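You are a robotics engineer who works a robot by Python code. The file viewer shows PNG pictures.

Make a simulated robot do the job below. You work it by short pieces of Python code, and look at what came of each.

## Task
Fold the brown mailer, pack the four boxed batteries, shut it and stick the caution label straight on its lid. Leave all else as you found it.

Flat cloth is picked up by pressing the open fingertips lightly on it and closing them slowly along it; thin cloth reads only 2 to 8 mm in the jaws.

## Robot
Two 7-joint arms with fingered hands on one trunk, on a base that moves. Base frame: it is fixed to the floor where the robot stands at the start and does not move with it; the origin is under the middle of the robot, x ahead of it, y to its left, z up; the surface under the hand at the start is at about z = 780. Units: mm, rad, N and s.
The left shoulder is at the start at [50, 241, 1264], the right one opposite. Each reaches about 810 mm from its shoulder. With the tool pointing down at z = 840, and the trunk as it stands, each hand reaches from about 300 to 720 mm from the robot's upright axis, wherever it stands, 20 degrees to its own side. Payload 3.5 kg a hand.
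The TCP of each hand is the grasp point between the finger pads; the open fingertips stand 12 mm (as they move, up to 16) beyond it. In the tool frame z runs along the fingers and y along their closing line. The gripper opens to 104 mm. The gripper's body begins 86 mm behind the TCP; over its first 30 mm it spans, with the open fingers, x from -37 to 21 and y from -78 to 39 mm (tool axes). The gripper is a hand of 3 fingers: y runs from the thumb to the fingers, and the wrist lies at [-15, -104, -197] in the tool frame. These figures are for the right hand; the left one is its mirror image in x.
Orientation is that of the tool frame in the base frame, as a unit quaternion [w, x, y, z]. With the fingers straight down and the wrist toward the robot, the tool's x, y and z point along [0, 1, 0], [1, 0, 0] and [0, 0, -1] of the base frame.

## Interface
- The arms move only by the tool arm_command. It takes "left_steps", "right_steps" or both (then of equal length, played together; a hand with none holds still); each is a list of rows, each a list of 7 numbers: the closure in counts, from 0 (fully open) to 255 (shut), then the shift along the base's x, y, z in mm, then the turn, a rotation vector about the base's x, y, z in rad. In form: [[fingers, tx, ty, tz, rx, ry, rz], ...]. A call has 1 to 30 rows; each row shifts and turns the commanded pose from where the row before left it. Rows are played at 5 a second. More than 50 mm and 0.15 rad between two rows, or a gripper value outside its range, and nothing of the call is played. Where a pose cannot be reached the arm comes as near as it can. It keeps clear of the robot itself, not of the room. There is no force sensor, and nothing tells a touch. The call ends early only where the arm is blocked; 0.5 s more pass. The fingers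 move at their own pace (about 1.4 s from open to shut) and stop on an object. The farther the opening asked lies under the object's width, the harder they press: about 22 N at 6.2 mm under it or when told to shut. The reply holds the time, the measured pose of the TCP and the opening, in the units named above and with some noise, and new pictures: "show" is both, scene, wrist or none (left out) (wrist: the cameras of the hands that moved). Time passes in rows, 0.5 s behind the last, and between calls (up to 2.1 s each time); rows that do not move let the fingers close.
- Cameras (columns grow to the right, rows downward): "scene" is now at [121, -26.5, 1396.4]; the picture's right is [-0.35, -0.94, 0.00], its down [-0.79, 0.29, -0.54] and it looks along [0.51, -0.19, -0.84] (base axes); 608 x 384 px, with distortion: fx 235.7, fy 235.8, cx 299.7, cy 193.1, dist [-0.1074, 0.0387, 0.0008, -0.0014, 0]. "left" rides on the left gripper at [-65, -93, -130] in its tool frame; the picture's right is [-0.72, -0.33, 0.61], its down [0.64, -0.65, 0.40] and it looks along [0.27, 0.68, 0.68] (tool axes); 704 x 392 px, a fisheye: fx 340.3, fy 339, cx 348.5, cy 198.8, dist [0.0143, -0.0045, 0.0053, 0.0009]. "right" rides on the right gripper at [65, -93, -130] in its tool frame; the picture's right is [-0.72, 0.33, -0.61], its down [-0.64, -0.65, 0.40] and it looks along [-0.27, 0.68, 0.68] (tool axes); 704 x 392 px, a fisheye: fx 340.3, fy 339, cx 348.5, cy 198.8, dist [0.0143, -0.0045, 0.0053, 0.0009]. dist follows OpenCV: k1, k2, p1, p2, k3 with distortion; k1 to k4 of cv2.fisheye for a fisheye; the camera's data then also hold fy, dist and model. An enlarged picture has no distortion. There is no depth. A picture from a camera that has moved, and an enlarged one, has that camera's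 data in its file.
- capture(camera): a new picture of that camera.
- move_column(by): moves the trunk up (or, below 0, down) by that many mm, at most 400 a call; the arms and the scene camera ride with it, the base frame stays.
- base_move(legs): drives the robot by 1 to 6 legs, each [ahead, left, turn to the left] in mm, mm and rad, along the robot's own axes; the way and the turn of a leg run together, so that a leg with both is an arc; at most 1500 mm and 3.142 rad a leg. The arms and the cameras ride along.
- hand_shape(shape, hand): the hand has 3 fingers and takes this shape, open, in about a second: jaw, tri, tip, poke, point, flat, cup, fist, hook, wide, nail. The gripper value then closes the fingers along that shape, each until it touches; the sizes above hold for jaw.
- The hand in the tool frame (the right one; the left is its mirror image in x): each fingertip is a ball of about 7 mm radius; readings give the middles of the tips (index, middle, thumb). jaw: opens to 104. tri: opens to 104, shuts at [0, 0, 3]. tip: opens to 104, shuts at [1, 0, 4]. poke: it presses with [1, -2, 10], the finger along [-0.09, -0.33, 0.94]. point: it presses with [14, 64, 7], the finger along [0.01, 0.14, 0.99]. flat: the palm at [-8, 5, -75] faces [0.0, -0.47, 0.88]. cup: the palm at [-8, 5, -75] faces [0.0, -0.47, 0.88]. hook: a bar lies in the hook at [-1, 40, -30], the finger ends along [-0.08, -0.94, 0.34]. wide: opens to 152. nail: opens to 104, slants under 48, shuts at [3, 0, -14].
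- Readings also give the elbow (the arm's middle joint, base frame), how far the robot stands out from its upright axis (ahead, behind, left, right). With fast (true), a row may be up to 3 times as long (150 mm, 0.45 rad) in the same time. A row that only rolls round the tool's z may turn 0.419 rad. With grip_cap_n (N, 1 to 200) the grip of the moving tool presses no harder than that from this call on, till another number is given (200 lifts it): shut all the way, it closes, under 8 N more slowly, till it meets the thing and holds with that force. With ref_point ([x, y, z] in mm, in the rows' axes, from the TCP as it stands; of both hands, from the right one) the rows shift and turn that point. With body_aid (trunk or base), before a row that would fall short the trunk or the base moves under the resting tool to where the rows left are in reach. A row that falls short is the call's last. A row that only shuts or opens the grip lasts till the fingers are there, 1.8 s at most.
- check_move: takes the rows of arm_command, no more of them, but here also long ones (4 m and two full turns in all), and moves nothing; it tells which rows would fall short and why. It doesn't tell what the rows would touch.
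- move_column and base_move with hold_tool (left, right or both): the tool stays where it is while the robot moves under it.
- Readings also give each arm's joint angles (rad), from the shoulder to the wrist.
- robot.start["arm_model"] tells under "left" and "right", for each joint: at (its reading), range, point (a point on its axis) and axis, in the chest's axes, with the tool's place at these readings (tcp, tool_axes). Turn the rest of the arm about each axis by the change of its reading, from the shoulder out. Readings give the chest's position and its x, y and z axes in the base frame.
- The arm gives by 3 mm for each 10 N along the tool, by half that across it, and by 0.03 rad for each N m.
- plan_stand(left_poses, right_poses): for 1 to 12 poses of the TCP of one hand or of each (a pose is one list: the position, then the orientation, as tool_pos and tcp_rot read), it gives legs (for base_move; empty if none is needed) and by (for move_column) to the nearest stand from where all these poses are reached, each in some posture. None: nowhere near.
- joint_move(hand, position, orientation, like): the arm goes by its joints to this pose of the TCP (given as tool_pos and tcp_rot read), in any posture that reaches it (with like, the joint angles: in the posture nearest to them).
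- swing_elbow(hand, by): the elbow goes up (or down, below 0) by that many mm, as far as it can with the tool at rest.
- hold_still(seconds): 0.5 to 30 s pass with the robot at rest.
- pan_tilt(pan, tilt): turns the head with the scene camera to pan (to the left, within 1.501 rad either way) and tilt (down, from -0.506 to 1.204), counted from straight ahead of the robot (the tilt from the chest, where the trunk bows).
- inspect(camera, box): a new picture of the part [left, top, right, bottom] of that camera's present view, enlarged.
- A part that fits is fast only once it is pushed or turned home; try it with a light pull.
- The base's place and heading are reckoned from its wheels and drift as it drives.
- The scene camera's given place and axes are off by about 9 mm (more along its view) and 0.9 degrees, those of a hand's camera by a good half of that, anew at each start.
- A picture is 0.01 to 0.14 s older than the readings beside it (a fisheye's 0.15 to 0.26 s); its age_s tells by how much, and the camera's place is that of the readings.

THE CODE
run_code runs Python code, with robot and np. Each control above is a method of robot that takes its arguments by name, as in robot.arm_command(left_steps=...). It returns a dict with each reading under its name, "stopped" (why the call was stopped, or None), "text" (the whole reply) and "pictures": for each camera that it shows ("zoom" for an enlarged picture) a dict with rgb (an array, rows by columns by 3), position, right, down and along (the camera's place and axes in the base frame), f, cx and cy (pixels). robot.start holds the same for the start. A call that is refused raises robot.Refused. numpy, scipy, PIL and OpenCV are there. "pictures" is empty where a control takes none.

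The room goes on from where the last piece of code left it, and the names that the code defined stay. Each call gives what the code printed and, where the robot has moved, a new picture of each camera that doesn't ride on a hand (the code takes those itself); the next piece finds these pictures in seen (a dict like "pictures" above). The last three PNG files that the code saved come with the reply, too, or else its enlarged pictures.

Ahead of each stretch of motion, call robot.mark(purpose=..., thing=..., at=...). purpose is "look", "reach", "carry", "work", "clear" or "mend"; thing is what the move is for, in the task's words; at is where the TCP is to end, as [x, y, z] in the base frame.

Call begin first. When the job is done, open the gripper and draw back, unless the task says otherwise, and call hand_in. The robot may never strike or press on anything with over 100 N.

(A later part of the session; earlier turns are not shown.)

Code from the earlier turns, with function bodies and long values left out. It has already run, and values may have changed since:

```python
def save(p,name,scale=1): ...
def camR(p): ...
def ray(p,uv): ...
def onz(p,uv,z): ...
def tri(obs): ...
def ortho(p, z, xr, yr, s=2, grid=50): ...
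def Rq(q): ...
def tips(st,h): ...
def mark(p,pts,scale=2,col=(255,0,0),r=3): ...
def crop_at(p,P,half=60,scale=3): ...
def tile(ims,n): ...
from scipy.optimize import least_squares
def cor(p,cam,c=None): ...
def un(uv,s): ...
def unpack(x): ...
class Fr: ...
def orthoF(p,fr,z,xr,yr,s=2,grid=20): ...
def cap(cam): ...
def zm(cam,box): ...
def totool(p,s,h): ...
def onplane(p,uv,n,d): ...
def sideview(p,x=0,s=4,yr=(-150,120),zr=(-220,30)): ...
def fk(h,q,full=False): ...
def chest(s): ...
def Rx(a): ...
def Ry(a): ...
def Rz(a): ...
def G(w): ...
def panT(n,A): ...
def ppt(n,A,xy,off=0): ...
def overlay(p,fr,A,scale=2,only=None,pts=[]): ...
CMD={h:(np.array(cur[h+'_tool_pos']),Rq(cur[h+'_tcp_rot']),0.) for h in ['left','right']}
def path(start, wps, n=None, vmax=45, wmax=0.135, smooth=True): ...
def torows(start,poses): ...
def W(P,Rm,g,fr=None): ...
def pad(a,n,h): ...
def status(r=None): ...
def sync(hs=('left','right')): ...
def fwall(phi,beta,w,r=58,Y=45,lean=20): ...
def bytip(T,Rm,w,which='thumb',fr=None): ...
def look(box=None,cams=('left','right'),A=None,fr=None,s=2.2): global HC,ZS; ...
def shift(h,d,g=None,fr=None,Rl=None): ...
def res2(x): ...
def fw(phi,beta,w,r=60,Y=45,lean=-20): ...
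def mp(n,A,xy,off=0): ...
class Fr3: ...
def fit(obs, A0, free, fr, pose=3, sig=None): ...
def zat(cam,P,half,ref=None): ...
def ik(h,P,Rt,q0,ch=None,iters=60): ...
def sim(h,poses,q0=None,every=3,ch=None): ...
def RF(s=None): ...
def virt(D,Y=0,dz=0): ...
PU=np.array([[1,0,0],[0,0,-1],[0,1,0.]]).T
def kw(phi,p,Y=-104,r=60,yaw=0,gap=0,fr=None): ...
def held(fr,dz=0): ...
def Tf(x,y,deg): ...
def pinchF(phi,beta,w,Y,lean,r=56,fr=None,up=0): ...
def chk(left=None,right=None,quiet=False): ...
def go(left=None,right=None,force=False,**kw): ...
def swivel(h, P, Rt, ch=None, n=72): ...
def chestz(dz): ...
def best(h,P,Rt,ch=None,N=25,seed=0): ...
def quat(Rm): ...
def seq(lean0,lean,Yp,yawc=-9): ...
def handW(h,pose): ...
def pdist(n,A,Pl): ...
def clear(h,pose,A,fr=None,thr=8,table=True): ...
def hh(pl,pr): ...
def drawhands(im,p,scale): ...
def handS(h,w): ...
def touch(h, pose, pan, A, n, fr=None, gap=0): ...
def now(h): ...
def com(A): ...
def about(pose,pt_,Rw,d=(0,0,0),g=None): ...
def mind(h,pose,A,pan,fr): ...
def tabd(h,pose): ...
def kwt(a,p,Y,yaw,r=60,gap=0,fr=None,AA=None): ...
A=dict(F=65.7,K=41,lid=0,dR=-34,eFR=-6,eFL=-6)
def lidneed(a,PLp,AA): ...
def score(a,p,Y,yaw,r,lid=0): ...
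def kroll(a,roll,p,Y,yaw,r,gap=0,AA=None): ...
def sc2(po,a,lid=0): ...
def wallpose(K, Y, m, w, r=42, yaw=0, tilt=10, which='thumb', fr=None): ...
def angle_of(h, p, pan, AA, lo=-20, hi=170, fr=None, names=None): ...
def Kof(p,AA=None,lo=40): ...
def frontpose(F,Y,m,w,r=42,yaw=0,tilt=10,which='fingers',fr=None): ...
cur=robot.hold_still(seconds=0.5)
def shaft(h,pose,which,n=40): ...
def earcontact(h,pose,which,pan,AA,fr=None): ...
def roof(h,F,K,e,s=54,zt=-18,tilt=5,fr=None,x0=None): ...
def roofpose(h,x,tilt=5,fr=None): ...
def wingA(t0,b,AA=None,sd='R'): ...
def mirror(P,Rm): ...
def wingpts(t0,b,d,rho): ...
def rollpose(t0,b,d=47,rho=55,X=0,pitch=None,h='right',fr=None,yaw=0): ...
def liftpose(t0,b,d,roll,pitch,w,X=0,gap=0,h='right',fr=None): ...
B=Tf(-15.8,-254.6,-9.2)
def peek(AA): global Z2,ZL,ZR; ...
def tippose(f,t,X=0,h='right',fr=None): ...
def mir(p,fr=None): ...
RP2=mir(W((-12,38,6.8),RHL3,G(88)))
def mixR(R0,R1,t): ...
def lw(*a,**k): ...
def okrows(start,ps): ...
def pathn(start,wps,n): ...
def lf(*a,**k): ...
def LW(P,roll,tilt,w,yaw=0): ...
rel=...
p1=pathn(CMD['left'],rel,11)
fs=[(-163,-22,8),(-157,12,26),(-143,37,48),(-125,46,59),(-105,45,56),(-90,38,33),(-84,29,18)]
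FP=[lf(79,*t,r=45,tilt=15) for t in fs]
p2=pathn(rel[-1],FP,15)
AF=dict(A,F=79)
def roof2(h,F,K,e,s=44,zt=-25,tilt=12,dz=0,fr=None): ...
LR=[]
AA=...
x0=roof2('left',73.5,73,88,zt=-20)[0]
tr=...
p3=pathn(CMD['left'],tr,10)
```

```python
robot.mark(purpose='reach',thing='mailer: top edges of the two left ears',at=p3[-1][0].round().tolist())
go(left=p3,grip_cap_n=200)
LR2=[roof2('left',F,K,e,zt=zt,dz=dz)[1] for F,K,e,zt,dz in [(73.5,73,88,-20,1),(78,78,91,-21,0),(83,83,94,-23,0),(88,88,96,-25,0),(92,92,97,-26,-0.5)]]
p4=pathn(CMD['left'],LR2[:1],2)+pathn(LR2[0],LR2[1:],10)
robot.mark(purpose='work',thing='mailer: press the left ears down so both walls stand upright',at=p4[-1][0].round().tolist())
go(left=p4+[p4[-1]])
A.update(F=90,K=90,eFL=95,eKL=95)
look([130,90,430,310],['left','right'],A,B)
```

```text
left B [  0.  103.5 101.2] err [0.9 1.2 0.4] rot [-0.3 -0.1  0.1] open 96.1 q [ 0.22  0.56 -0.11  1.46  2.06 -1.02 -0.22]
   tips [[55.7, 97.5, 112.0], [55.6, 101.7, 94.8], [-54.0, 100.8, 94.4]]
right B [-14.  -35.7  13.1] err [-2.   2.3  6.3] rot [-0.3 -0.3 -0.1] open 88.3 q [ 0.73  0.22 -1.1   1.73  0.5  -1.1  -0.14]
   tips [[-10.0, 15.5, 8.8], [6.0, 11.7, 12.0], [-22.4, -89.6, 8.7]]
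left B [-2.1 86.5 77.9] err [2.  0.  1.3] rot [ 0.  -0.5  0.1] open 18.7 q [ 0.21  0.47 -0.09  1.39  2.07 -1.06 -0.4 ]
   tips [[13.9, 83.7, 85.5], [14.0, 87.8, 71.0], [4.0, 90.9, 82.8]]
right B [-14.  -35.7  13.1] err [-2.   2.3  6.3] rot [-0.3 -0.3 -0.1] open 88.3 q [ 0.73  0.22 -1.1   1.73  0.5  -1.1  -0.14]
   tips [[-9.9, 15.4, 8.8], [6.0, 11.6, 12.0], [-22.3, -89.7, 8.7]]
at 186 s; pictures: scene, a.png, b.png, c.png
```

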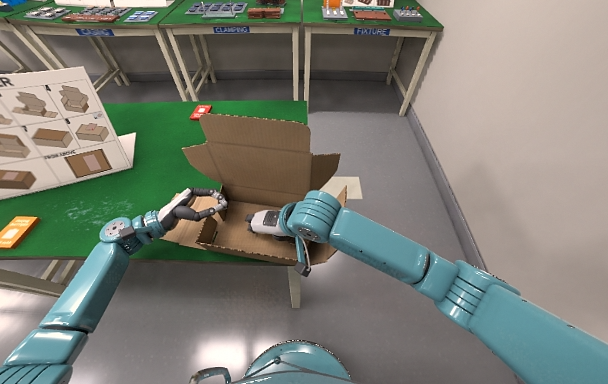

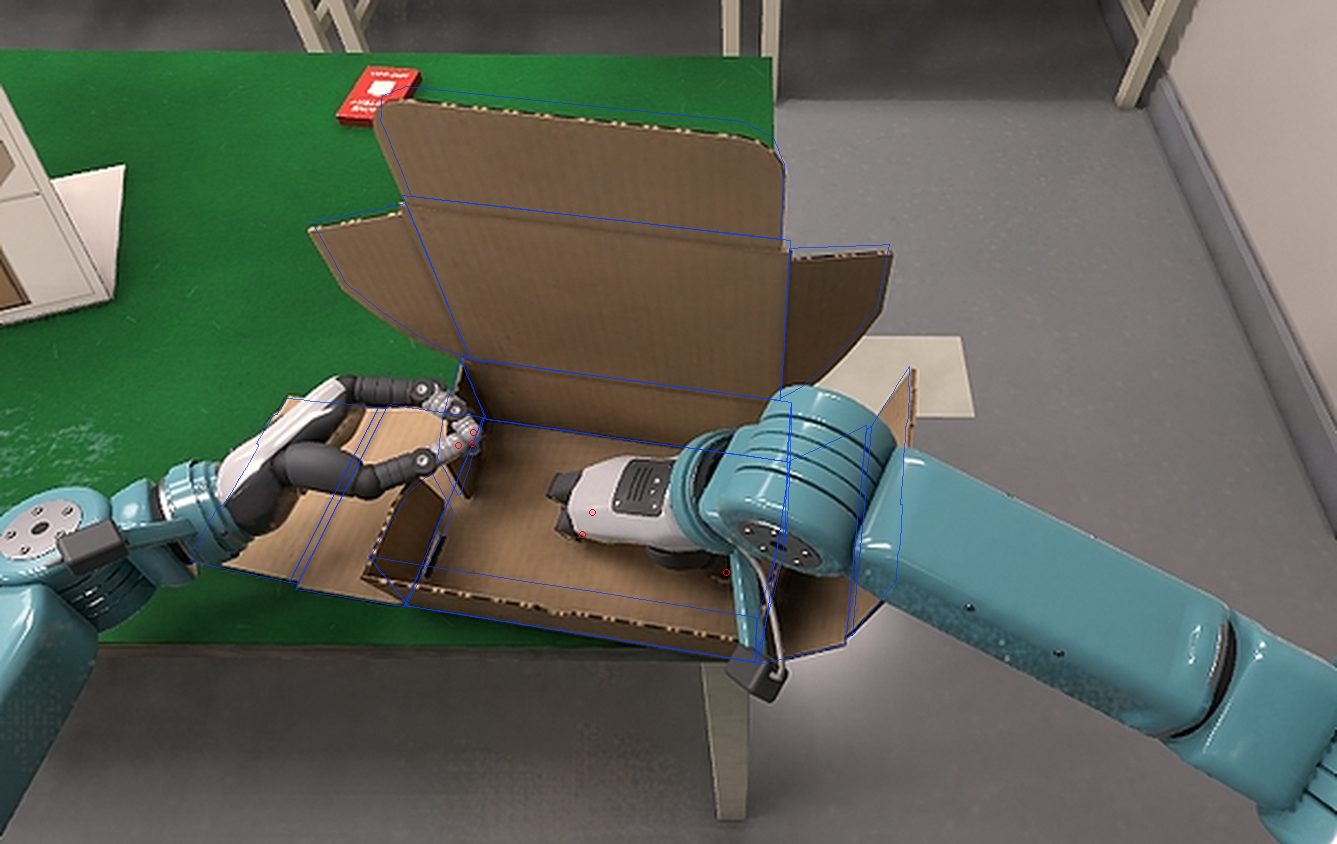

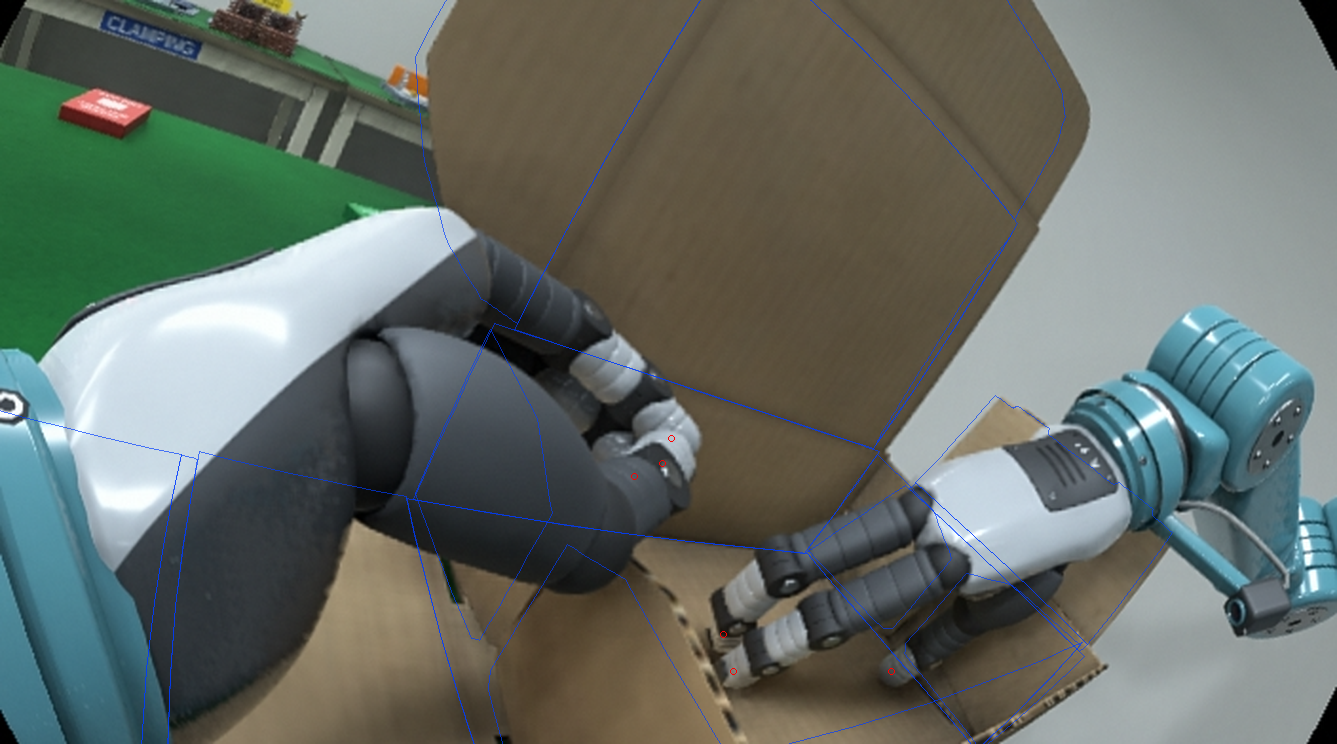

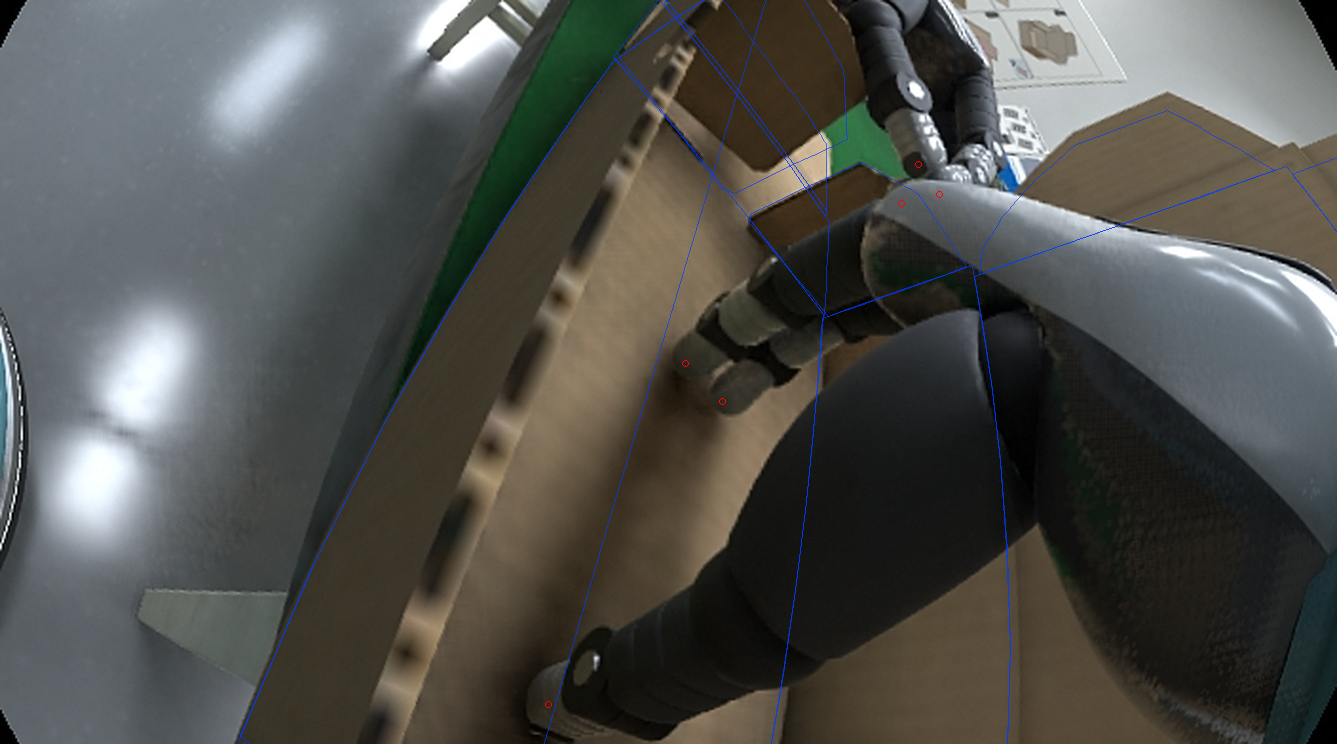

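```python
obs=[(ZS,2.2,'lid',(305,111.5),(399,203)),(ZS,2.2,'lid',(305,-111.5),(789,251)),(ZS,2.2,'F',(-155,119),(362,576)),(ZS,2.2,'iL',(71.5,283),(288,397)),(ZS,2.2,'oL',(-79,201),(298,589)),(ZS,2.2,'oR',(-79,-201),(845,643)),
(HC['left'],1.9,'F',(-155,-119),(1105,667)),(HC['right'],1.9,'eFL',(-137,192),(866,99)),(HC['right'],1.9,'eFL',(-85,192),(770,168)),(HC['right'],1.9,'eKL',(137,192),(860,163)),(HC['right'],1.9,'eKL',(85,192),(751,217))]
f_,A_=fit(obs,dict(A,F=81),['K','F','eFL','eKL'],B)
print(cur['left_fingertips']); print(clear('left',now('left'),A_,thr=25))
print([np.round(earcontact('left',(now('left')[0],now('left')[1],G(w0)),w_,pn,A_,f_),1).tolist() for w_,pn,w0 in [('thb','eFL',0),('mid','eKL',18)]])
```

```text
res [0.1 0.8 1.9 1.2 2.5 0.6 2.  2.1 2.2 1.8 0.9]
pose in T [ -14.6 -255.1    0. ] yaw -9.4 pitch,roll [0. 0.] {'F': 78.5, 'K': 92.0, 'lid': 0.0, 'dR': -34.6, 'eFR': 84.0, 'eFL': 90.1, 'eKR': 84.0, 'oR': 50.0, 'tR': 11.0, 'iR': 18.0, 'eKL': 94.2}
[[-4.9, 17.1, 1.8], [9.9, 14.5, 0.8], [-2.7, 6.9, -5.1]]
['eFL-:thb1 -7', 'eKL+:mid1 -5']
[[-8.1, 63.3, 67.8, -33.4], [-5.0, 43.2, 76.4, -26.0]]
at 186 s; pictures: none, as the robot has not moved
```

```python
B=Tf(-15.3,-254.8,-9.3)
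c=CMD['left']; piv=B.w([35,115,77])
Rw=B.R@Rx(3)@Ry(-9)@B.R.T
tg=about(c,piv,Rw,B.R@np.array([10,0,-0.3]))
print(B.l(tg[0]).round(1),(B.R.T@tg[1])[:,2].round(2),clear('left',tg,A,thr=25))
th=lambda p:B.l(p[0]+p[1]@np.array([0,-20,-33.])).round(1)
print(th(c),th(tg))
```

```text
[ 5.8 87.  68.6] [ 0.07 -0.97 -0.25] ['K+:mid2 23', 'eFL+:thb1 -10', 'eKL+:mid1 -9', 'iL+:wristE 23', 'dL+:mid2 24', 'TABLE:wristE 19']
[-25.7 118.8  79.7] [-15.4 119.2  70.1]
at 186 s; pictures: none, as the robot has not moved
```

```python
tg=about(c,piv,Rw,B.R@np.array([10.5,0,1.2]))
go(left=pathn(c,[tg],5))
A.update(F=87,K=91)
look([130,90,430,310],['left','right'],A,B)
```

```text
left B [ 7.8 87.1 72.4] err [1.5 0.1 2.3] rot [ 0.2 -0.5 -0.2] open 19.7 q [ 0.26  0.42 -0.06  1.29  2.08 -1.12 -0.61]
   tips [[26.3, 82.3, 83.4], [25.5, 87.8, 67.4], [8.7, 88.5, 76.8]]
right B [-14.5 -35.7  13.1] err [-2.1  2.2  6.3] rot [-0.3 -0.3 -0.1] open 88.4 q [ 0.73  0.22 -1.1   1.72  0.5  -1.1  -0.14]
   tips [[-10.6, 15.5, 8.8], [5.4, 11.7, 12.0], [-22.8, -89.7, 8.7]]
at 187 s; pictures: scene, a.png, b.png, c.png
```

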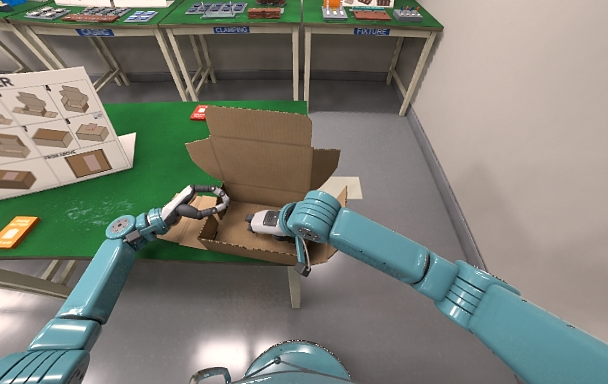

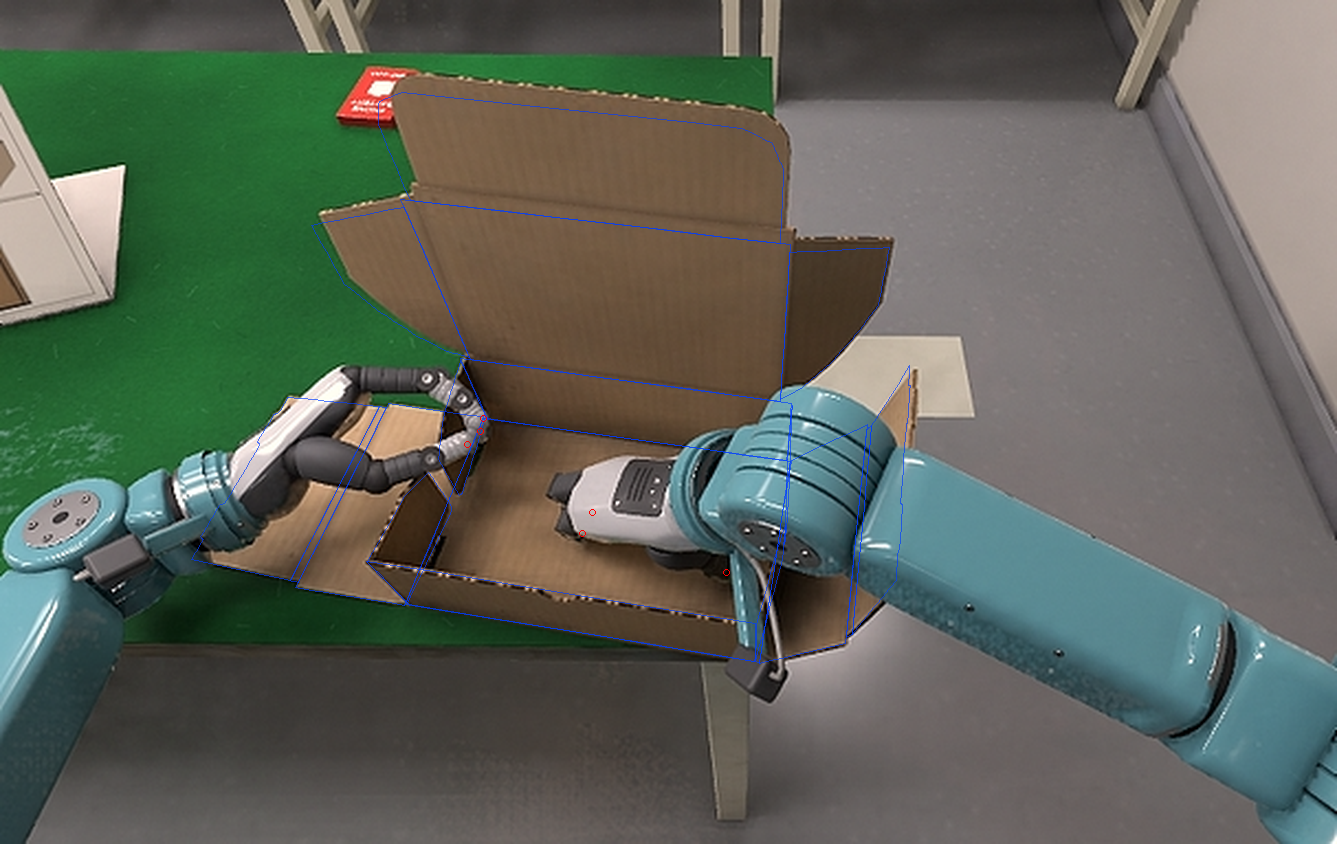

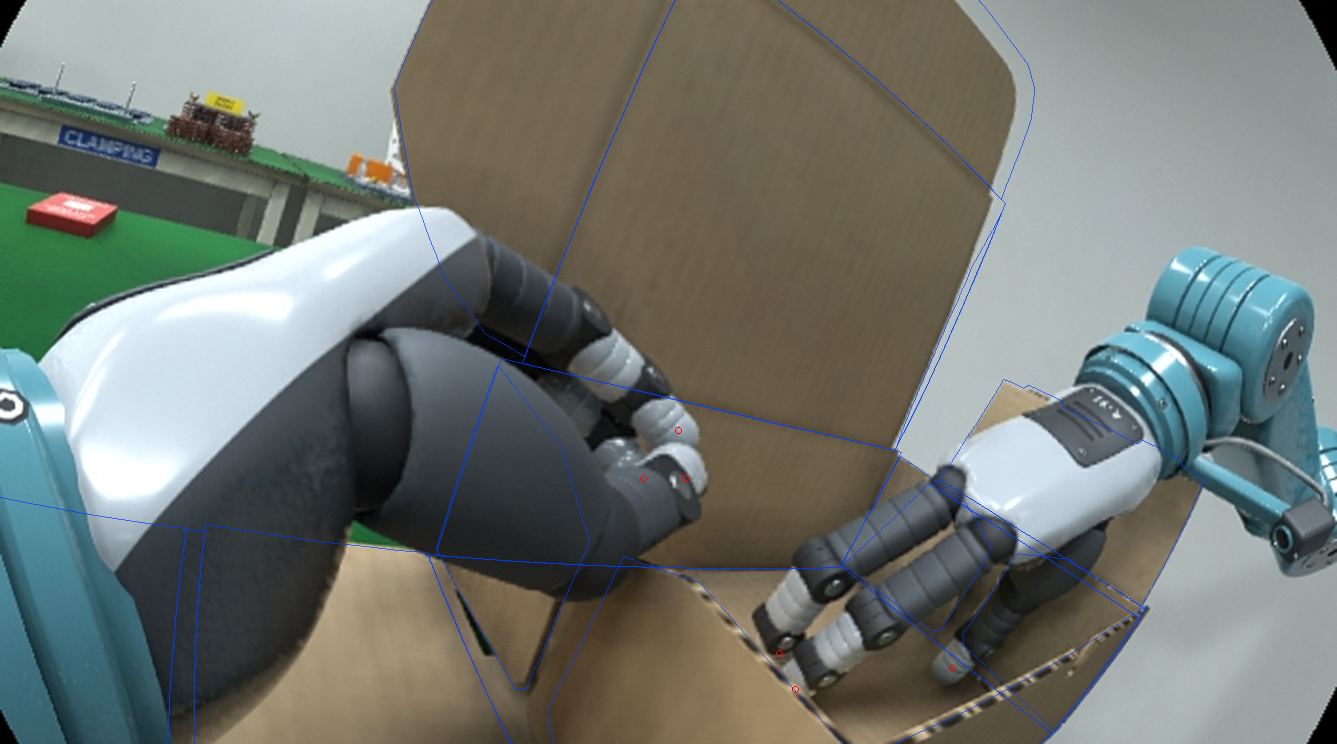

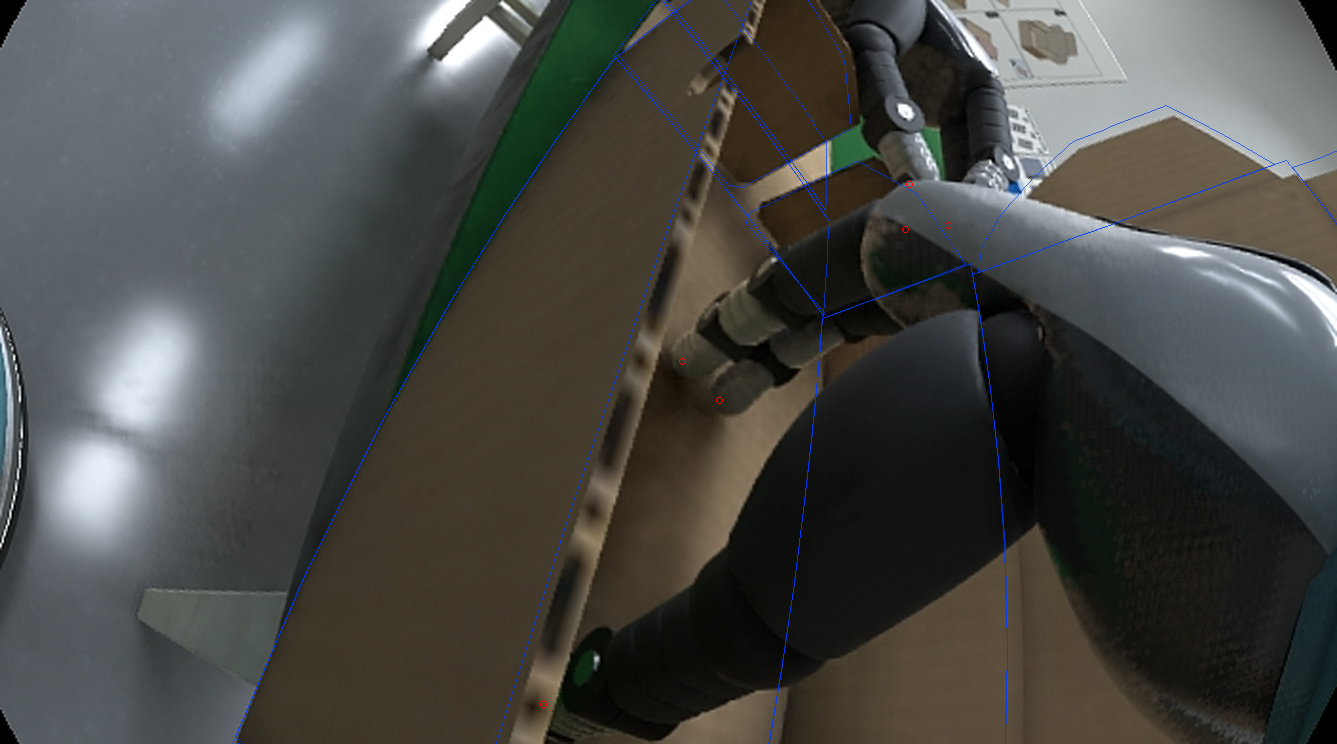

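```python
A.update(F=88,K=88,eFL=93,eKL=93)
def fonly(t0,b,d,L,ang):
    f,_=wingpts(t0,b,d,50); f=np.array([f[1]+121.27,f[2]]); return tippose(f,f-L*np.array([np.cos(np.radians(ang)),np.sin(np.radians(ang))]))
Rp=B.R.T@RP2[1]; top=tippose((-56,182),(-88,160)); R6=B.R.T@top[1]
pre=tippose((-86,126),(-117,82))
Rw3=[W((-12,-38,24),Rp,G(88)),W((-12,-42,80),Rp,G(80)),W((-11,-60,140),mixR(Rp,R6,0.15),G(55)),W((-6,-125,180),mixR(Rp,R6,0.6),G(30)),top,tippose((-90,158),(-120,124)),pre]
pa=[Rw3[0]]+pathn(Rw3[0],Rw3[1:],11)
for p in pa: print(B.l(p[0]).round(0),round(p[2]),clear('right',p,A,thr=12),hh(now('left'),p)[0])
WP=[fonly(50,29,66,55,55),fonly(68,35,65,68,56),fonly(82,40,63,82,58)]
cf=[(50,29),(68,35),(82,40)]
for t0,b,d,rho in [(89.5,45,62,60),(89.5,65,60,56),(89.5,90,58,50),(89.5,115,56,44),(89.5,135,55,38),(89.5,155,54,32),(89.5,172,53,28),(90,180,53,27)]:
    WP.append(rollpose(t0,b,d,rho)[0]); cf.append((t0,b))
for p,c_ in zip(WP,cf): print(c_,B.l(p[0]).round(0),round(p[2]),np.degrees(np.arcsin(-p[1][2,2])).round(),clear('right',p,wingA(*c_),thr=6),round(swivel('right',p[0],p[1])))
sim('right',pa+WP);chk(right=pa+WP)
```

```text
[-12. -38.  24.] 39 ['base+:thb0 10'] 60
[-12. -40.  63.] 53 [] 61
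[-12. -46. 102.] 79 [] 76
[-11. -59. 138.] 117 [] 108
[-10. -79. 160.] 142 [] 142
[  -7. -107.  176.] 166 [] 178
[  -5. -136.  180.] 184 [] 209
[  -3. -170.  178.] 191 [] 240
[  -1. -197.  174.] 196 [] 265
[  -1. -218.  163.] 189 [] 282
[  -1. -229.  144.] 181 [] 288
[  -1. -225.  106.] 160 [] 278
(50, 29) [  -2. -213.  110.] 157 35.0 ['iR-:mid0 -0'] 441
(68, 35) [  -2. -166.  119.] 125 34.0 ['iR-:mid0 -0'] 435
(82, 40) [  -2. -129.  110.] 91 32.0 ['iR-:mid0 -0'] 448
(89.5, 45) [  -1. -110.  101.] 74 33.0 ['eFR-:thb0 0', 'eKR-:thb0 2', 'oR-:thb0 2', 'iR-:mid0 1'] 452
(89.5, 65) [  -2. -102.   91.] 78 46.0 ['eFR-:thb0 -0', 'eKR-:thb0 2', 'oR-:thb0 1', 'iR-:mid0 0'] 432
(89.5, 90) [ -2. -97.  76.] 91 60.0 ['eFR-:thb0 -1', 'eKR-:thb0 2', 'oR-:thb0 1', 'iR-:mid0 0'] 419
(89.5, 115) [ -1. -98.  61.] 117 72.0 ['eFR-:thb0 -1', 'eKR-:thb0 1', 'oR-:thb0 1', 'iR-:mid0 0'] 416
(89.5, 135) [  -2. -101.   49.] 145 80.0 ['eFR-:thb0 -2', 'eKR-:thb0 1', 'oR-:thb0 0', 'iR-:mid0 0'] 418
(89.5, 155) [  -1. -108.   39.] 182 87.0 ['eFR-:thb0 -2', 'eKR-:thb0 0', 'oR-:thb0 0', 'iR-:mid0 0'] 422
(89.5, 172) [  -2. -115.   34.] 218 90.0 ['eFR-:thb0 -2', 'eKR-:thb0 0', 'oR-:thb0 -0', 'iR-:mid0 -0'] 423
(90, 180) [  -1. -118.   32.] 235 86.0 ['eFR-:thb0 -2', 'eKR-:thb0 0', 'oR-:thb0 -0', 'iR-:mid0 0'] 425
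0 [ 0.74  0.23 -1.09  1.75  0.53 -1.12 -0.14] err 0.001 reach 417
3 [ 0.85  0.3  -0.94  2.    0.75 -1.32 -0.1 ] err 0.000 reach 362
6 [ 0.69  0.63 -0.65  2.1   1.31 -1.05 -0.45] err 0.001 reach 340
9 [ 0.36  0.77 -0.35  1.9   2.01 -1.   -1.18] err 0.000 reach 385
12 [ 0.25  0.58 -0.29  1.62  2.2  -1.14 -1.59] err 0.000 reach 441
15 [ 0.35  0.38 -0.46  1.56  2.06 -0.99 -1.58] err 0.000 reach 452
18 [ 0.74  0.52 -0.93  1.75  1.32 -0.89 -0.67] err 0.000 reach 416
21 [ 0.87  0.45 -1.07  1.72  1.11 -1.12 -0.44] err 0.000 reach 423
22 [ 0.89  0.44 -1.09  1.71  1.08 -1.17 -0.41] err 0.000 reach 425
23 rows: ['every row is in reach']
at 188 s; pictures: scene
```

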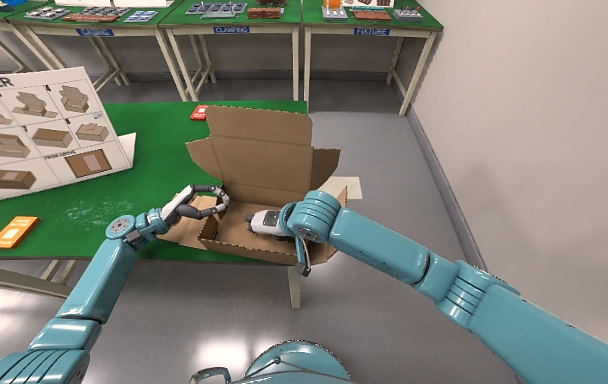

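```python
robot.mark(purpose='reach',thing='mailer: outside of the right side wall',at=pa[-1][0].round().tolist())
go(right=pa)
robot.mark(purpose='work',thing='mailer: raise the right side wall and roll it over the ears',at=WP[-1][0].round().tolist())
pb=pathn(CMD['right'],WP[:6],11)
go(right=pb)
A.update(eFR=90,eKR=90)
look([130,90,430,310],['left','right'],wingA(90,90),B)
```

```text
left B [ 7.2 89.4 73.1] err [0.9 2.4 3. ] rot [ 0.3 -0.4 -0.2] open 19.5 q [ 0.26  0.42 -0.06  1.29  2.08 -1.12 -0.61]
   tips [[23.7, 86.6, 83.5], [23.8, 89.9, 68.2], [8.8, 91.5, 76.9]]
right B [  -3. -225.  105.] err [-1.5  0.4 -1.4] rot [ 0.1 -0.1 -0. ] open 36.6 q [ 0.22  0.57 -0.24  1.62  2.18 -1.19 -1.59]
   tips [[-8.9, -207.1, 124.1], [8.3, -205.5, 124.6], [-2.6, -237.8, 81.8]]
left B [ 7.6 89.  72.9] err [1.3 2.  2.8] rot [ 0.3 -0.2 -0.2] open 19.4 q [ 0.26  0.42 -0.06  1.29  2.08 -1.12 -0.61]
   tips [[25.5, 83.9, 84.7], [25.8, 89.6, 67.6], [8.3, 90.2, 76.9]]
right B [ -1.2 -97.2  75.4] err [ 0.3 -0.1 -0.5] rot [-0.2 -0.3 -0.3] open 58.5 q [ 0.54  0.48 -0.7   1.76  1.48 -0.89 -0.94]
   tips [[-6.6, -64.4, 89.8], [9.8, -62.2, 91.7], [-1.3, -126.8, 54.7]]
at 193 s; pictures: scene, a.png, b.png, c.png
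```

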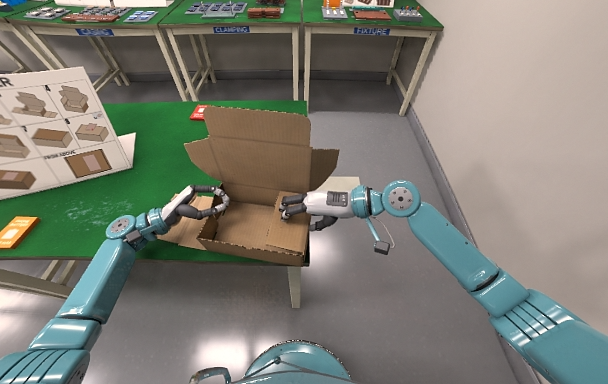

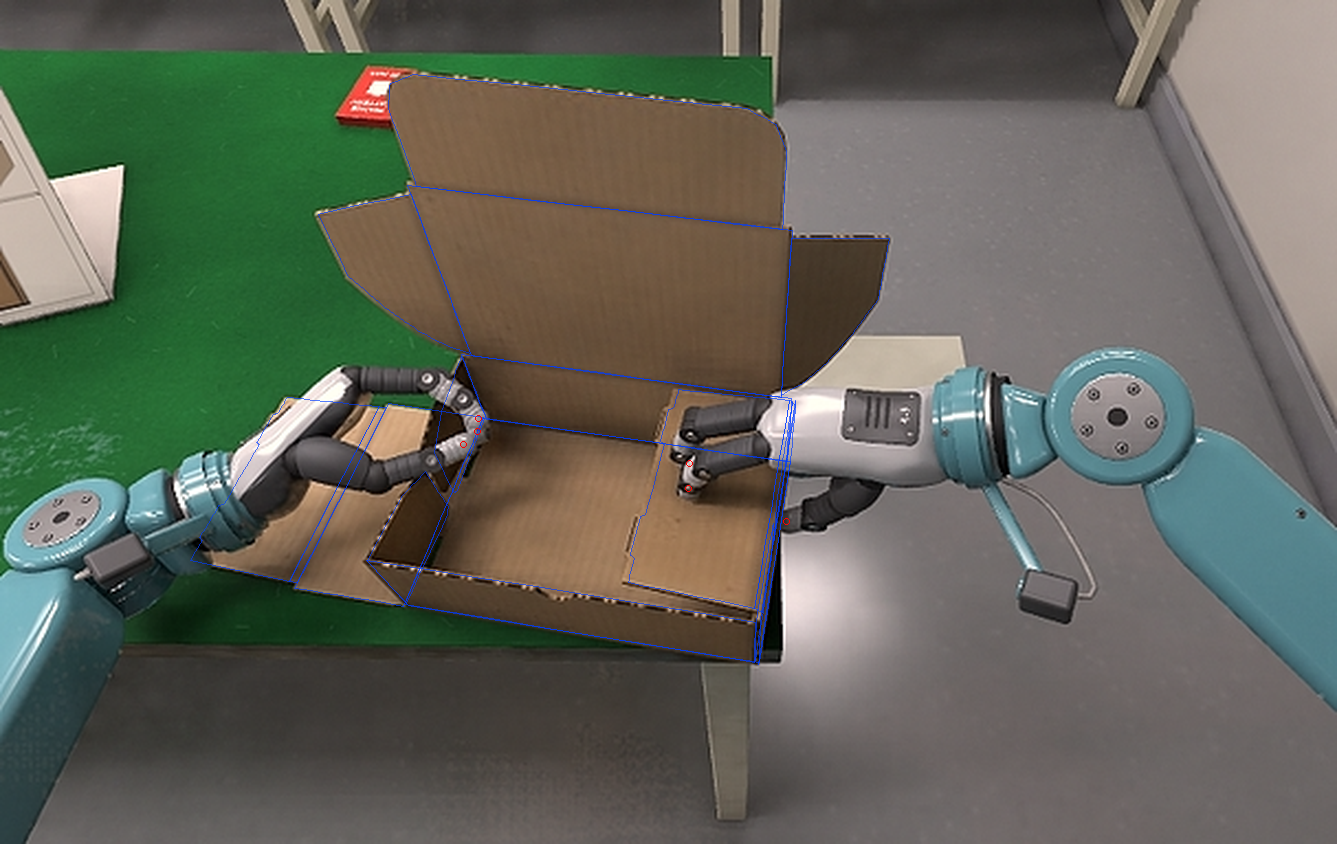

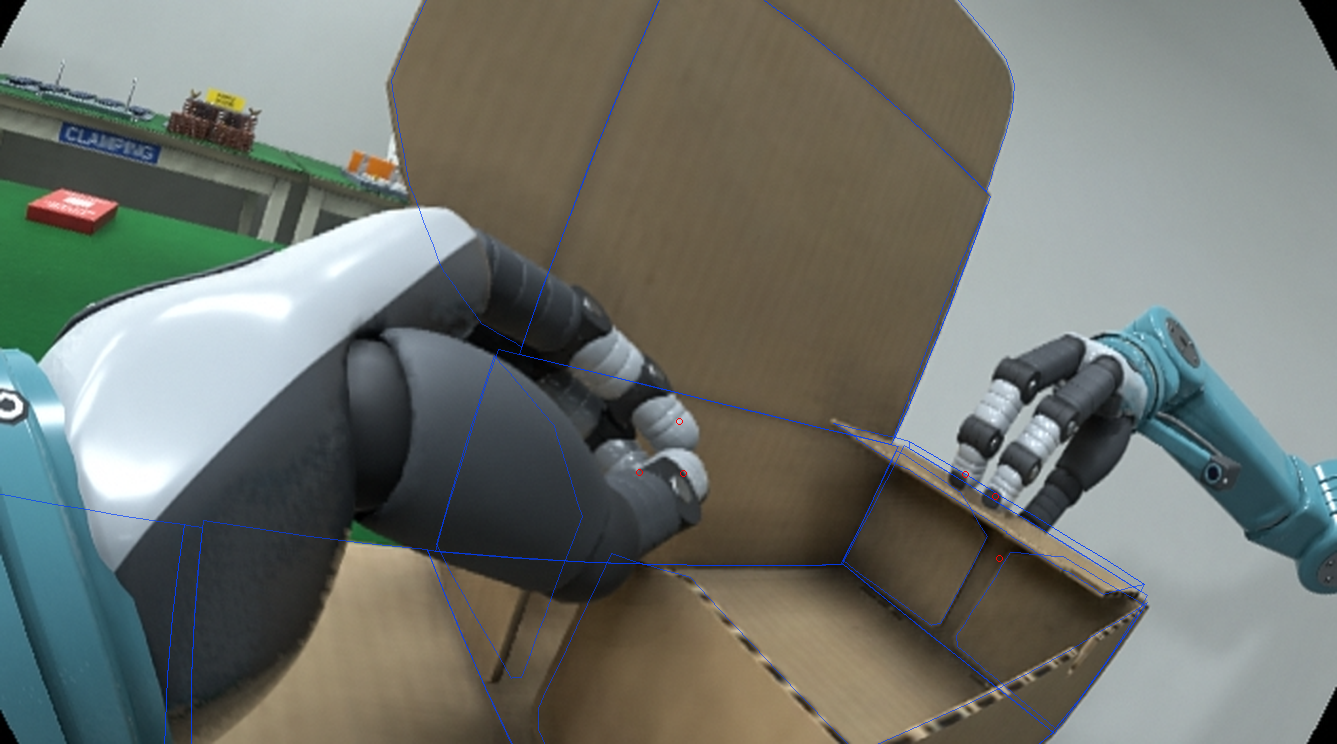

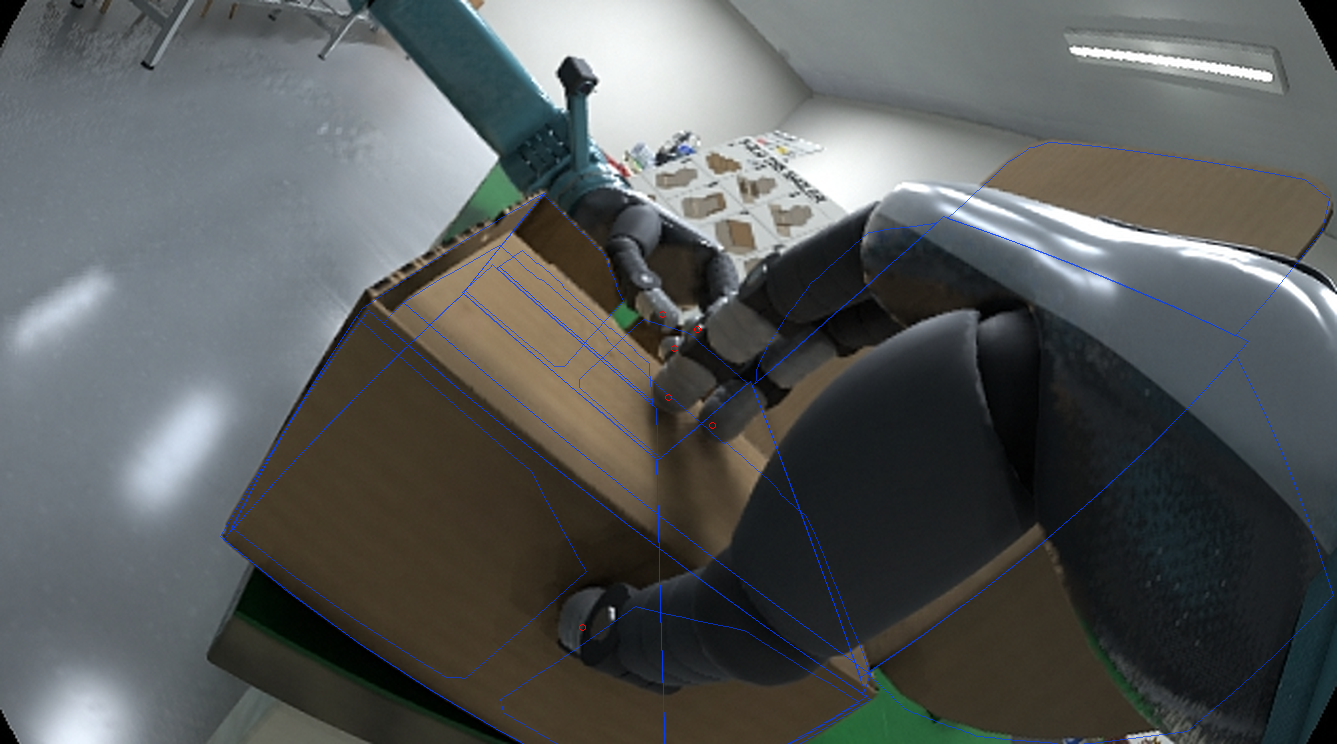

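```python
B=Tf(-15.1,-253.3,-9.3)
W3=[rollpose(t0,b,d,rho)[0] for t0,b,d,rho in [(89.5,115,56,44),(89.5,135,55,38),(89.5,155,54,32),(89.5,172,53,28),(90,180,53,27)]]
pc=pathn(CMD['right'],W3,11)
go(right=pc+[pc[-1]]*2)
ZL=zm('left',[400,190,640,392]); save(overlay(ZL,B,wingA(90,180),1.6,only=[]),'b.png')
Z2=zm('scene',[255,170,335,280]); save(overlay(Z2,B,wingA(90,180),1.8,only=[]),'a.png')
ZR=zm('right',[80,90,330,330]); save(overlay(ZR,B,AA,1.2,only=[]),'c.png')
```

```text
left B [ 7.6 87.2 71.1] err [1.3 1.8 1. ] rot [ 0.3 -0.3 -0.3] open 20.3 q [ 0.26  0.42 -0.06  1.29  2.08 -1.12 -0.61]
   tips [[24.7, 82.4, 83.1], [25.0, 86.3, 66.3], [7.2, 87.8, 74.9]]
right B [  -3.1 -116.    33.2] err [-1.6  2.   1.3] rot [ 0.2 -0.2 -0. ] open 28.4 q [ 0.8   0.38 -0.96  1.71  1.01 -1.26 -0.46]
   tips [[-9.3, -94.4, 27.7], [7.6, -93.7, 27.6], [-3.6, -132.2, 32.7]]
at 196 s; pictures: scene, b.png, a.png, c.png
```

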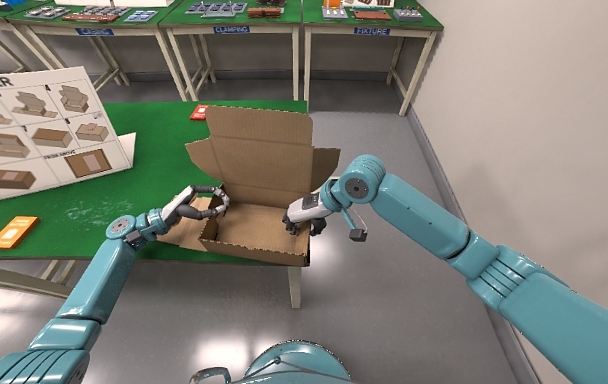

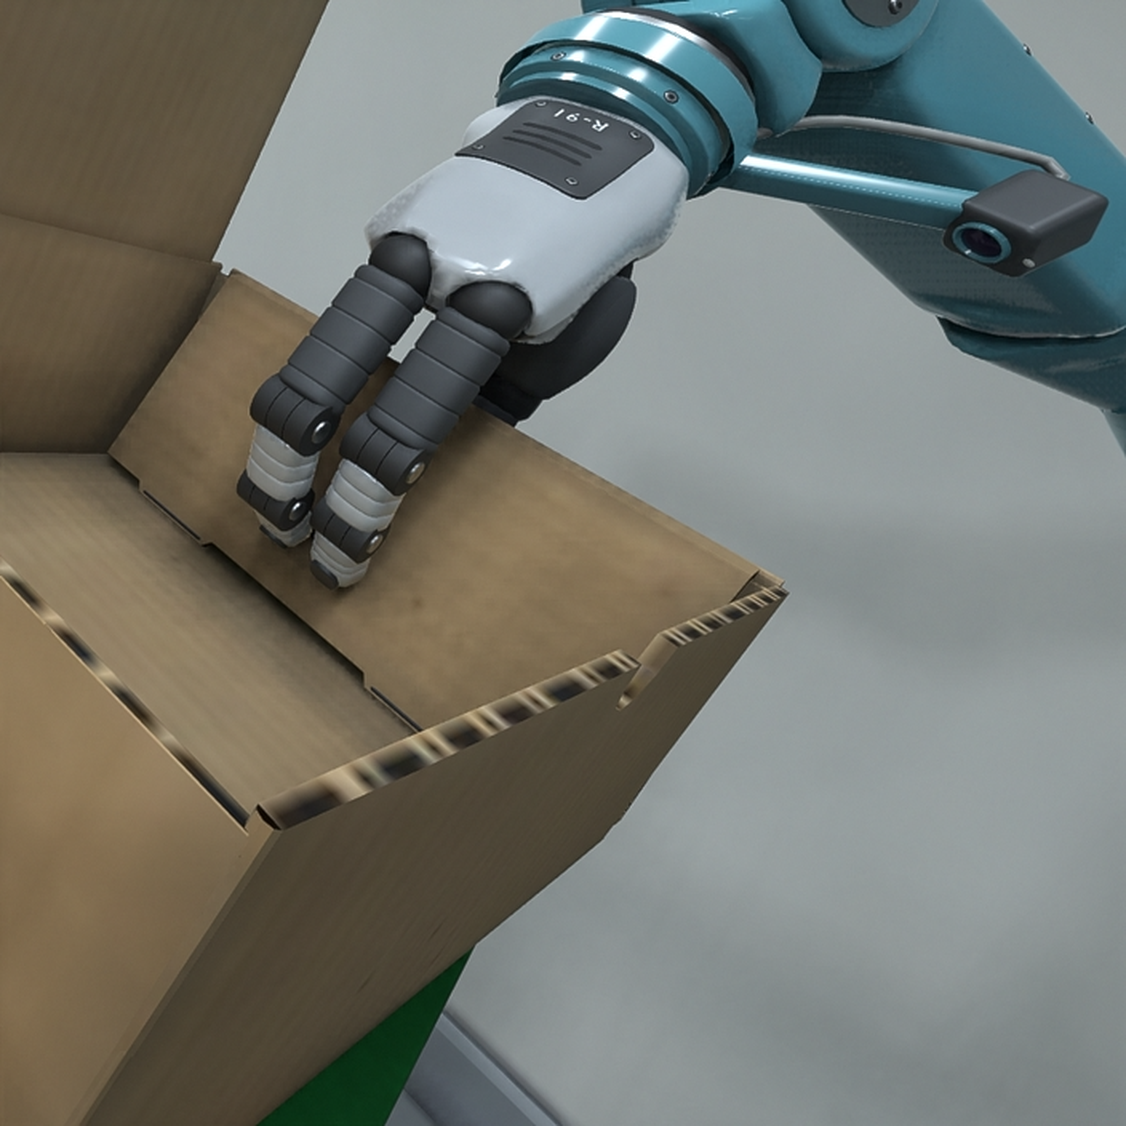

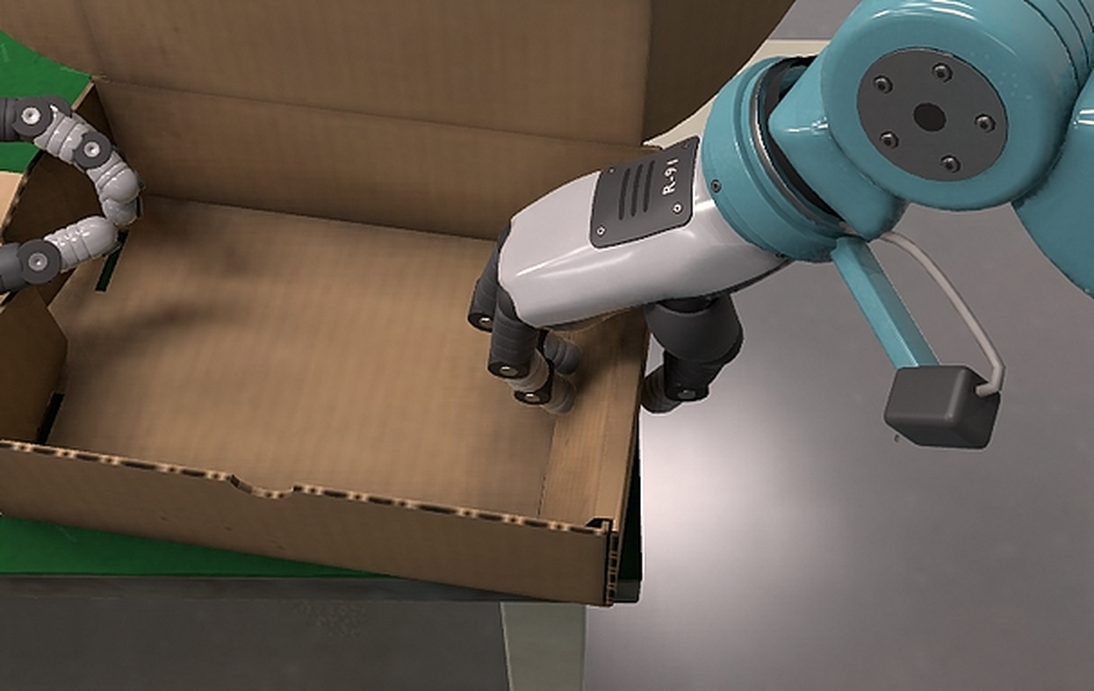

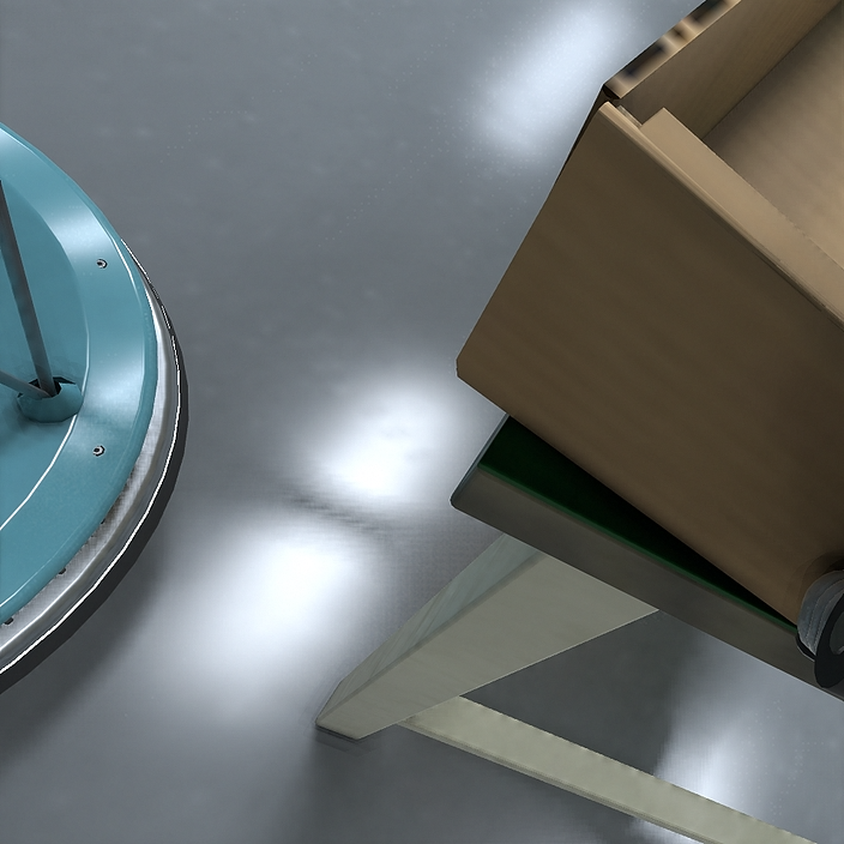

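```python
cur=robot.hold_still(seconds=0.8); status(); print(cur['right_fingertips'])
ZL=zm('left',[450,240,600,392]); save(overlay(ZL,B,wingA(90,180),1.6,only=['oR','tR','iR']),'b.png')
ZR=zm('right',[130,150,330,350]); save(overlay(ZR,B,wingA(90,180),1.2,only=['oR','tR','iR']),'c.png')
```

```text
left B [ 7.3 87.2 70.8] err [1.  1.7 0.7] rot [ 0.1 -0.2 -0.2] open 19.7 q [ 0.26  0.42 -0.06  1.29  2.08 -1.13 -0.61]
   tips [[24.3, 81.7, 81.5], [24.5, 87.3, 66.0], [7.1, 89.0, 74.2]]
right B [  -3.1 -116.2   33.3] err [-1.6  1.8  1.4] rot [ 0.2 -0.2  0.1] open 25.2 q [ 0.8   0.38 -0.96  1.71  1.01 -1.26 -0.46]
   tips [[-9.6, -97.8, 29.0], [7.6, -95.6, 28.4], [-3.5, -131.9, 32.2]]
[[6.5, 18.6, 3.2], [-10.7, 20.8, 3.7], [0.4, -15.6, 2.0]]
at 197 s; pictures: scene, b.png, c.png
```

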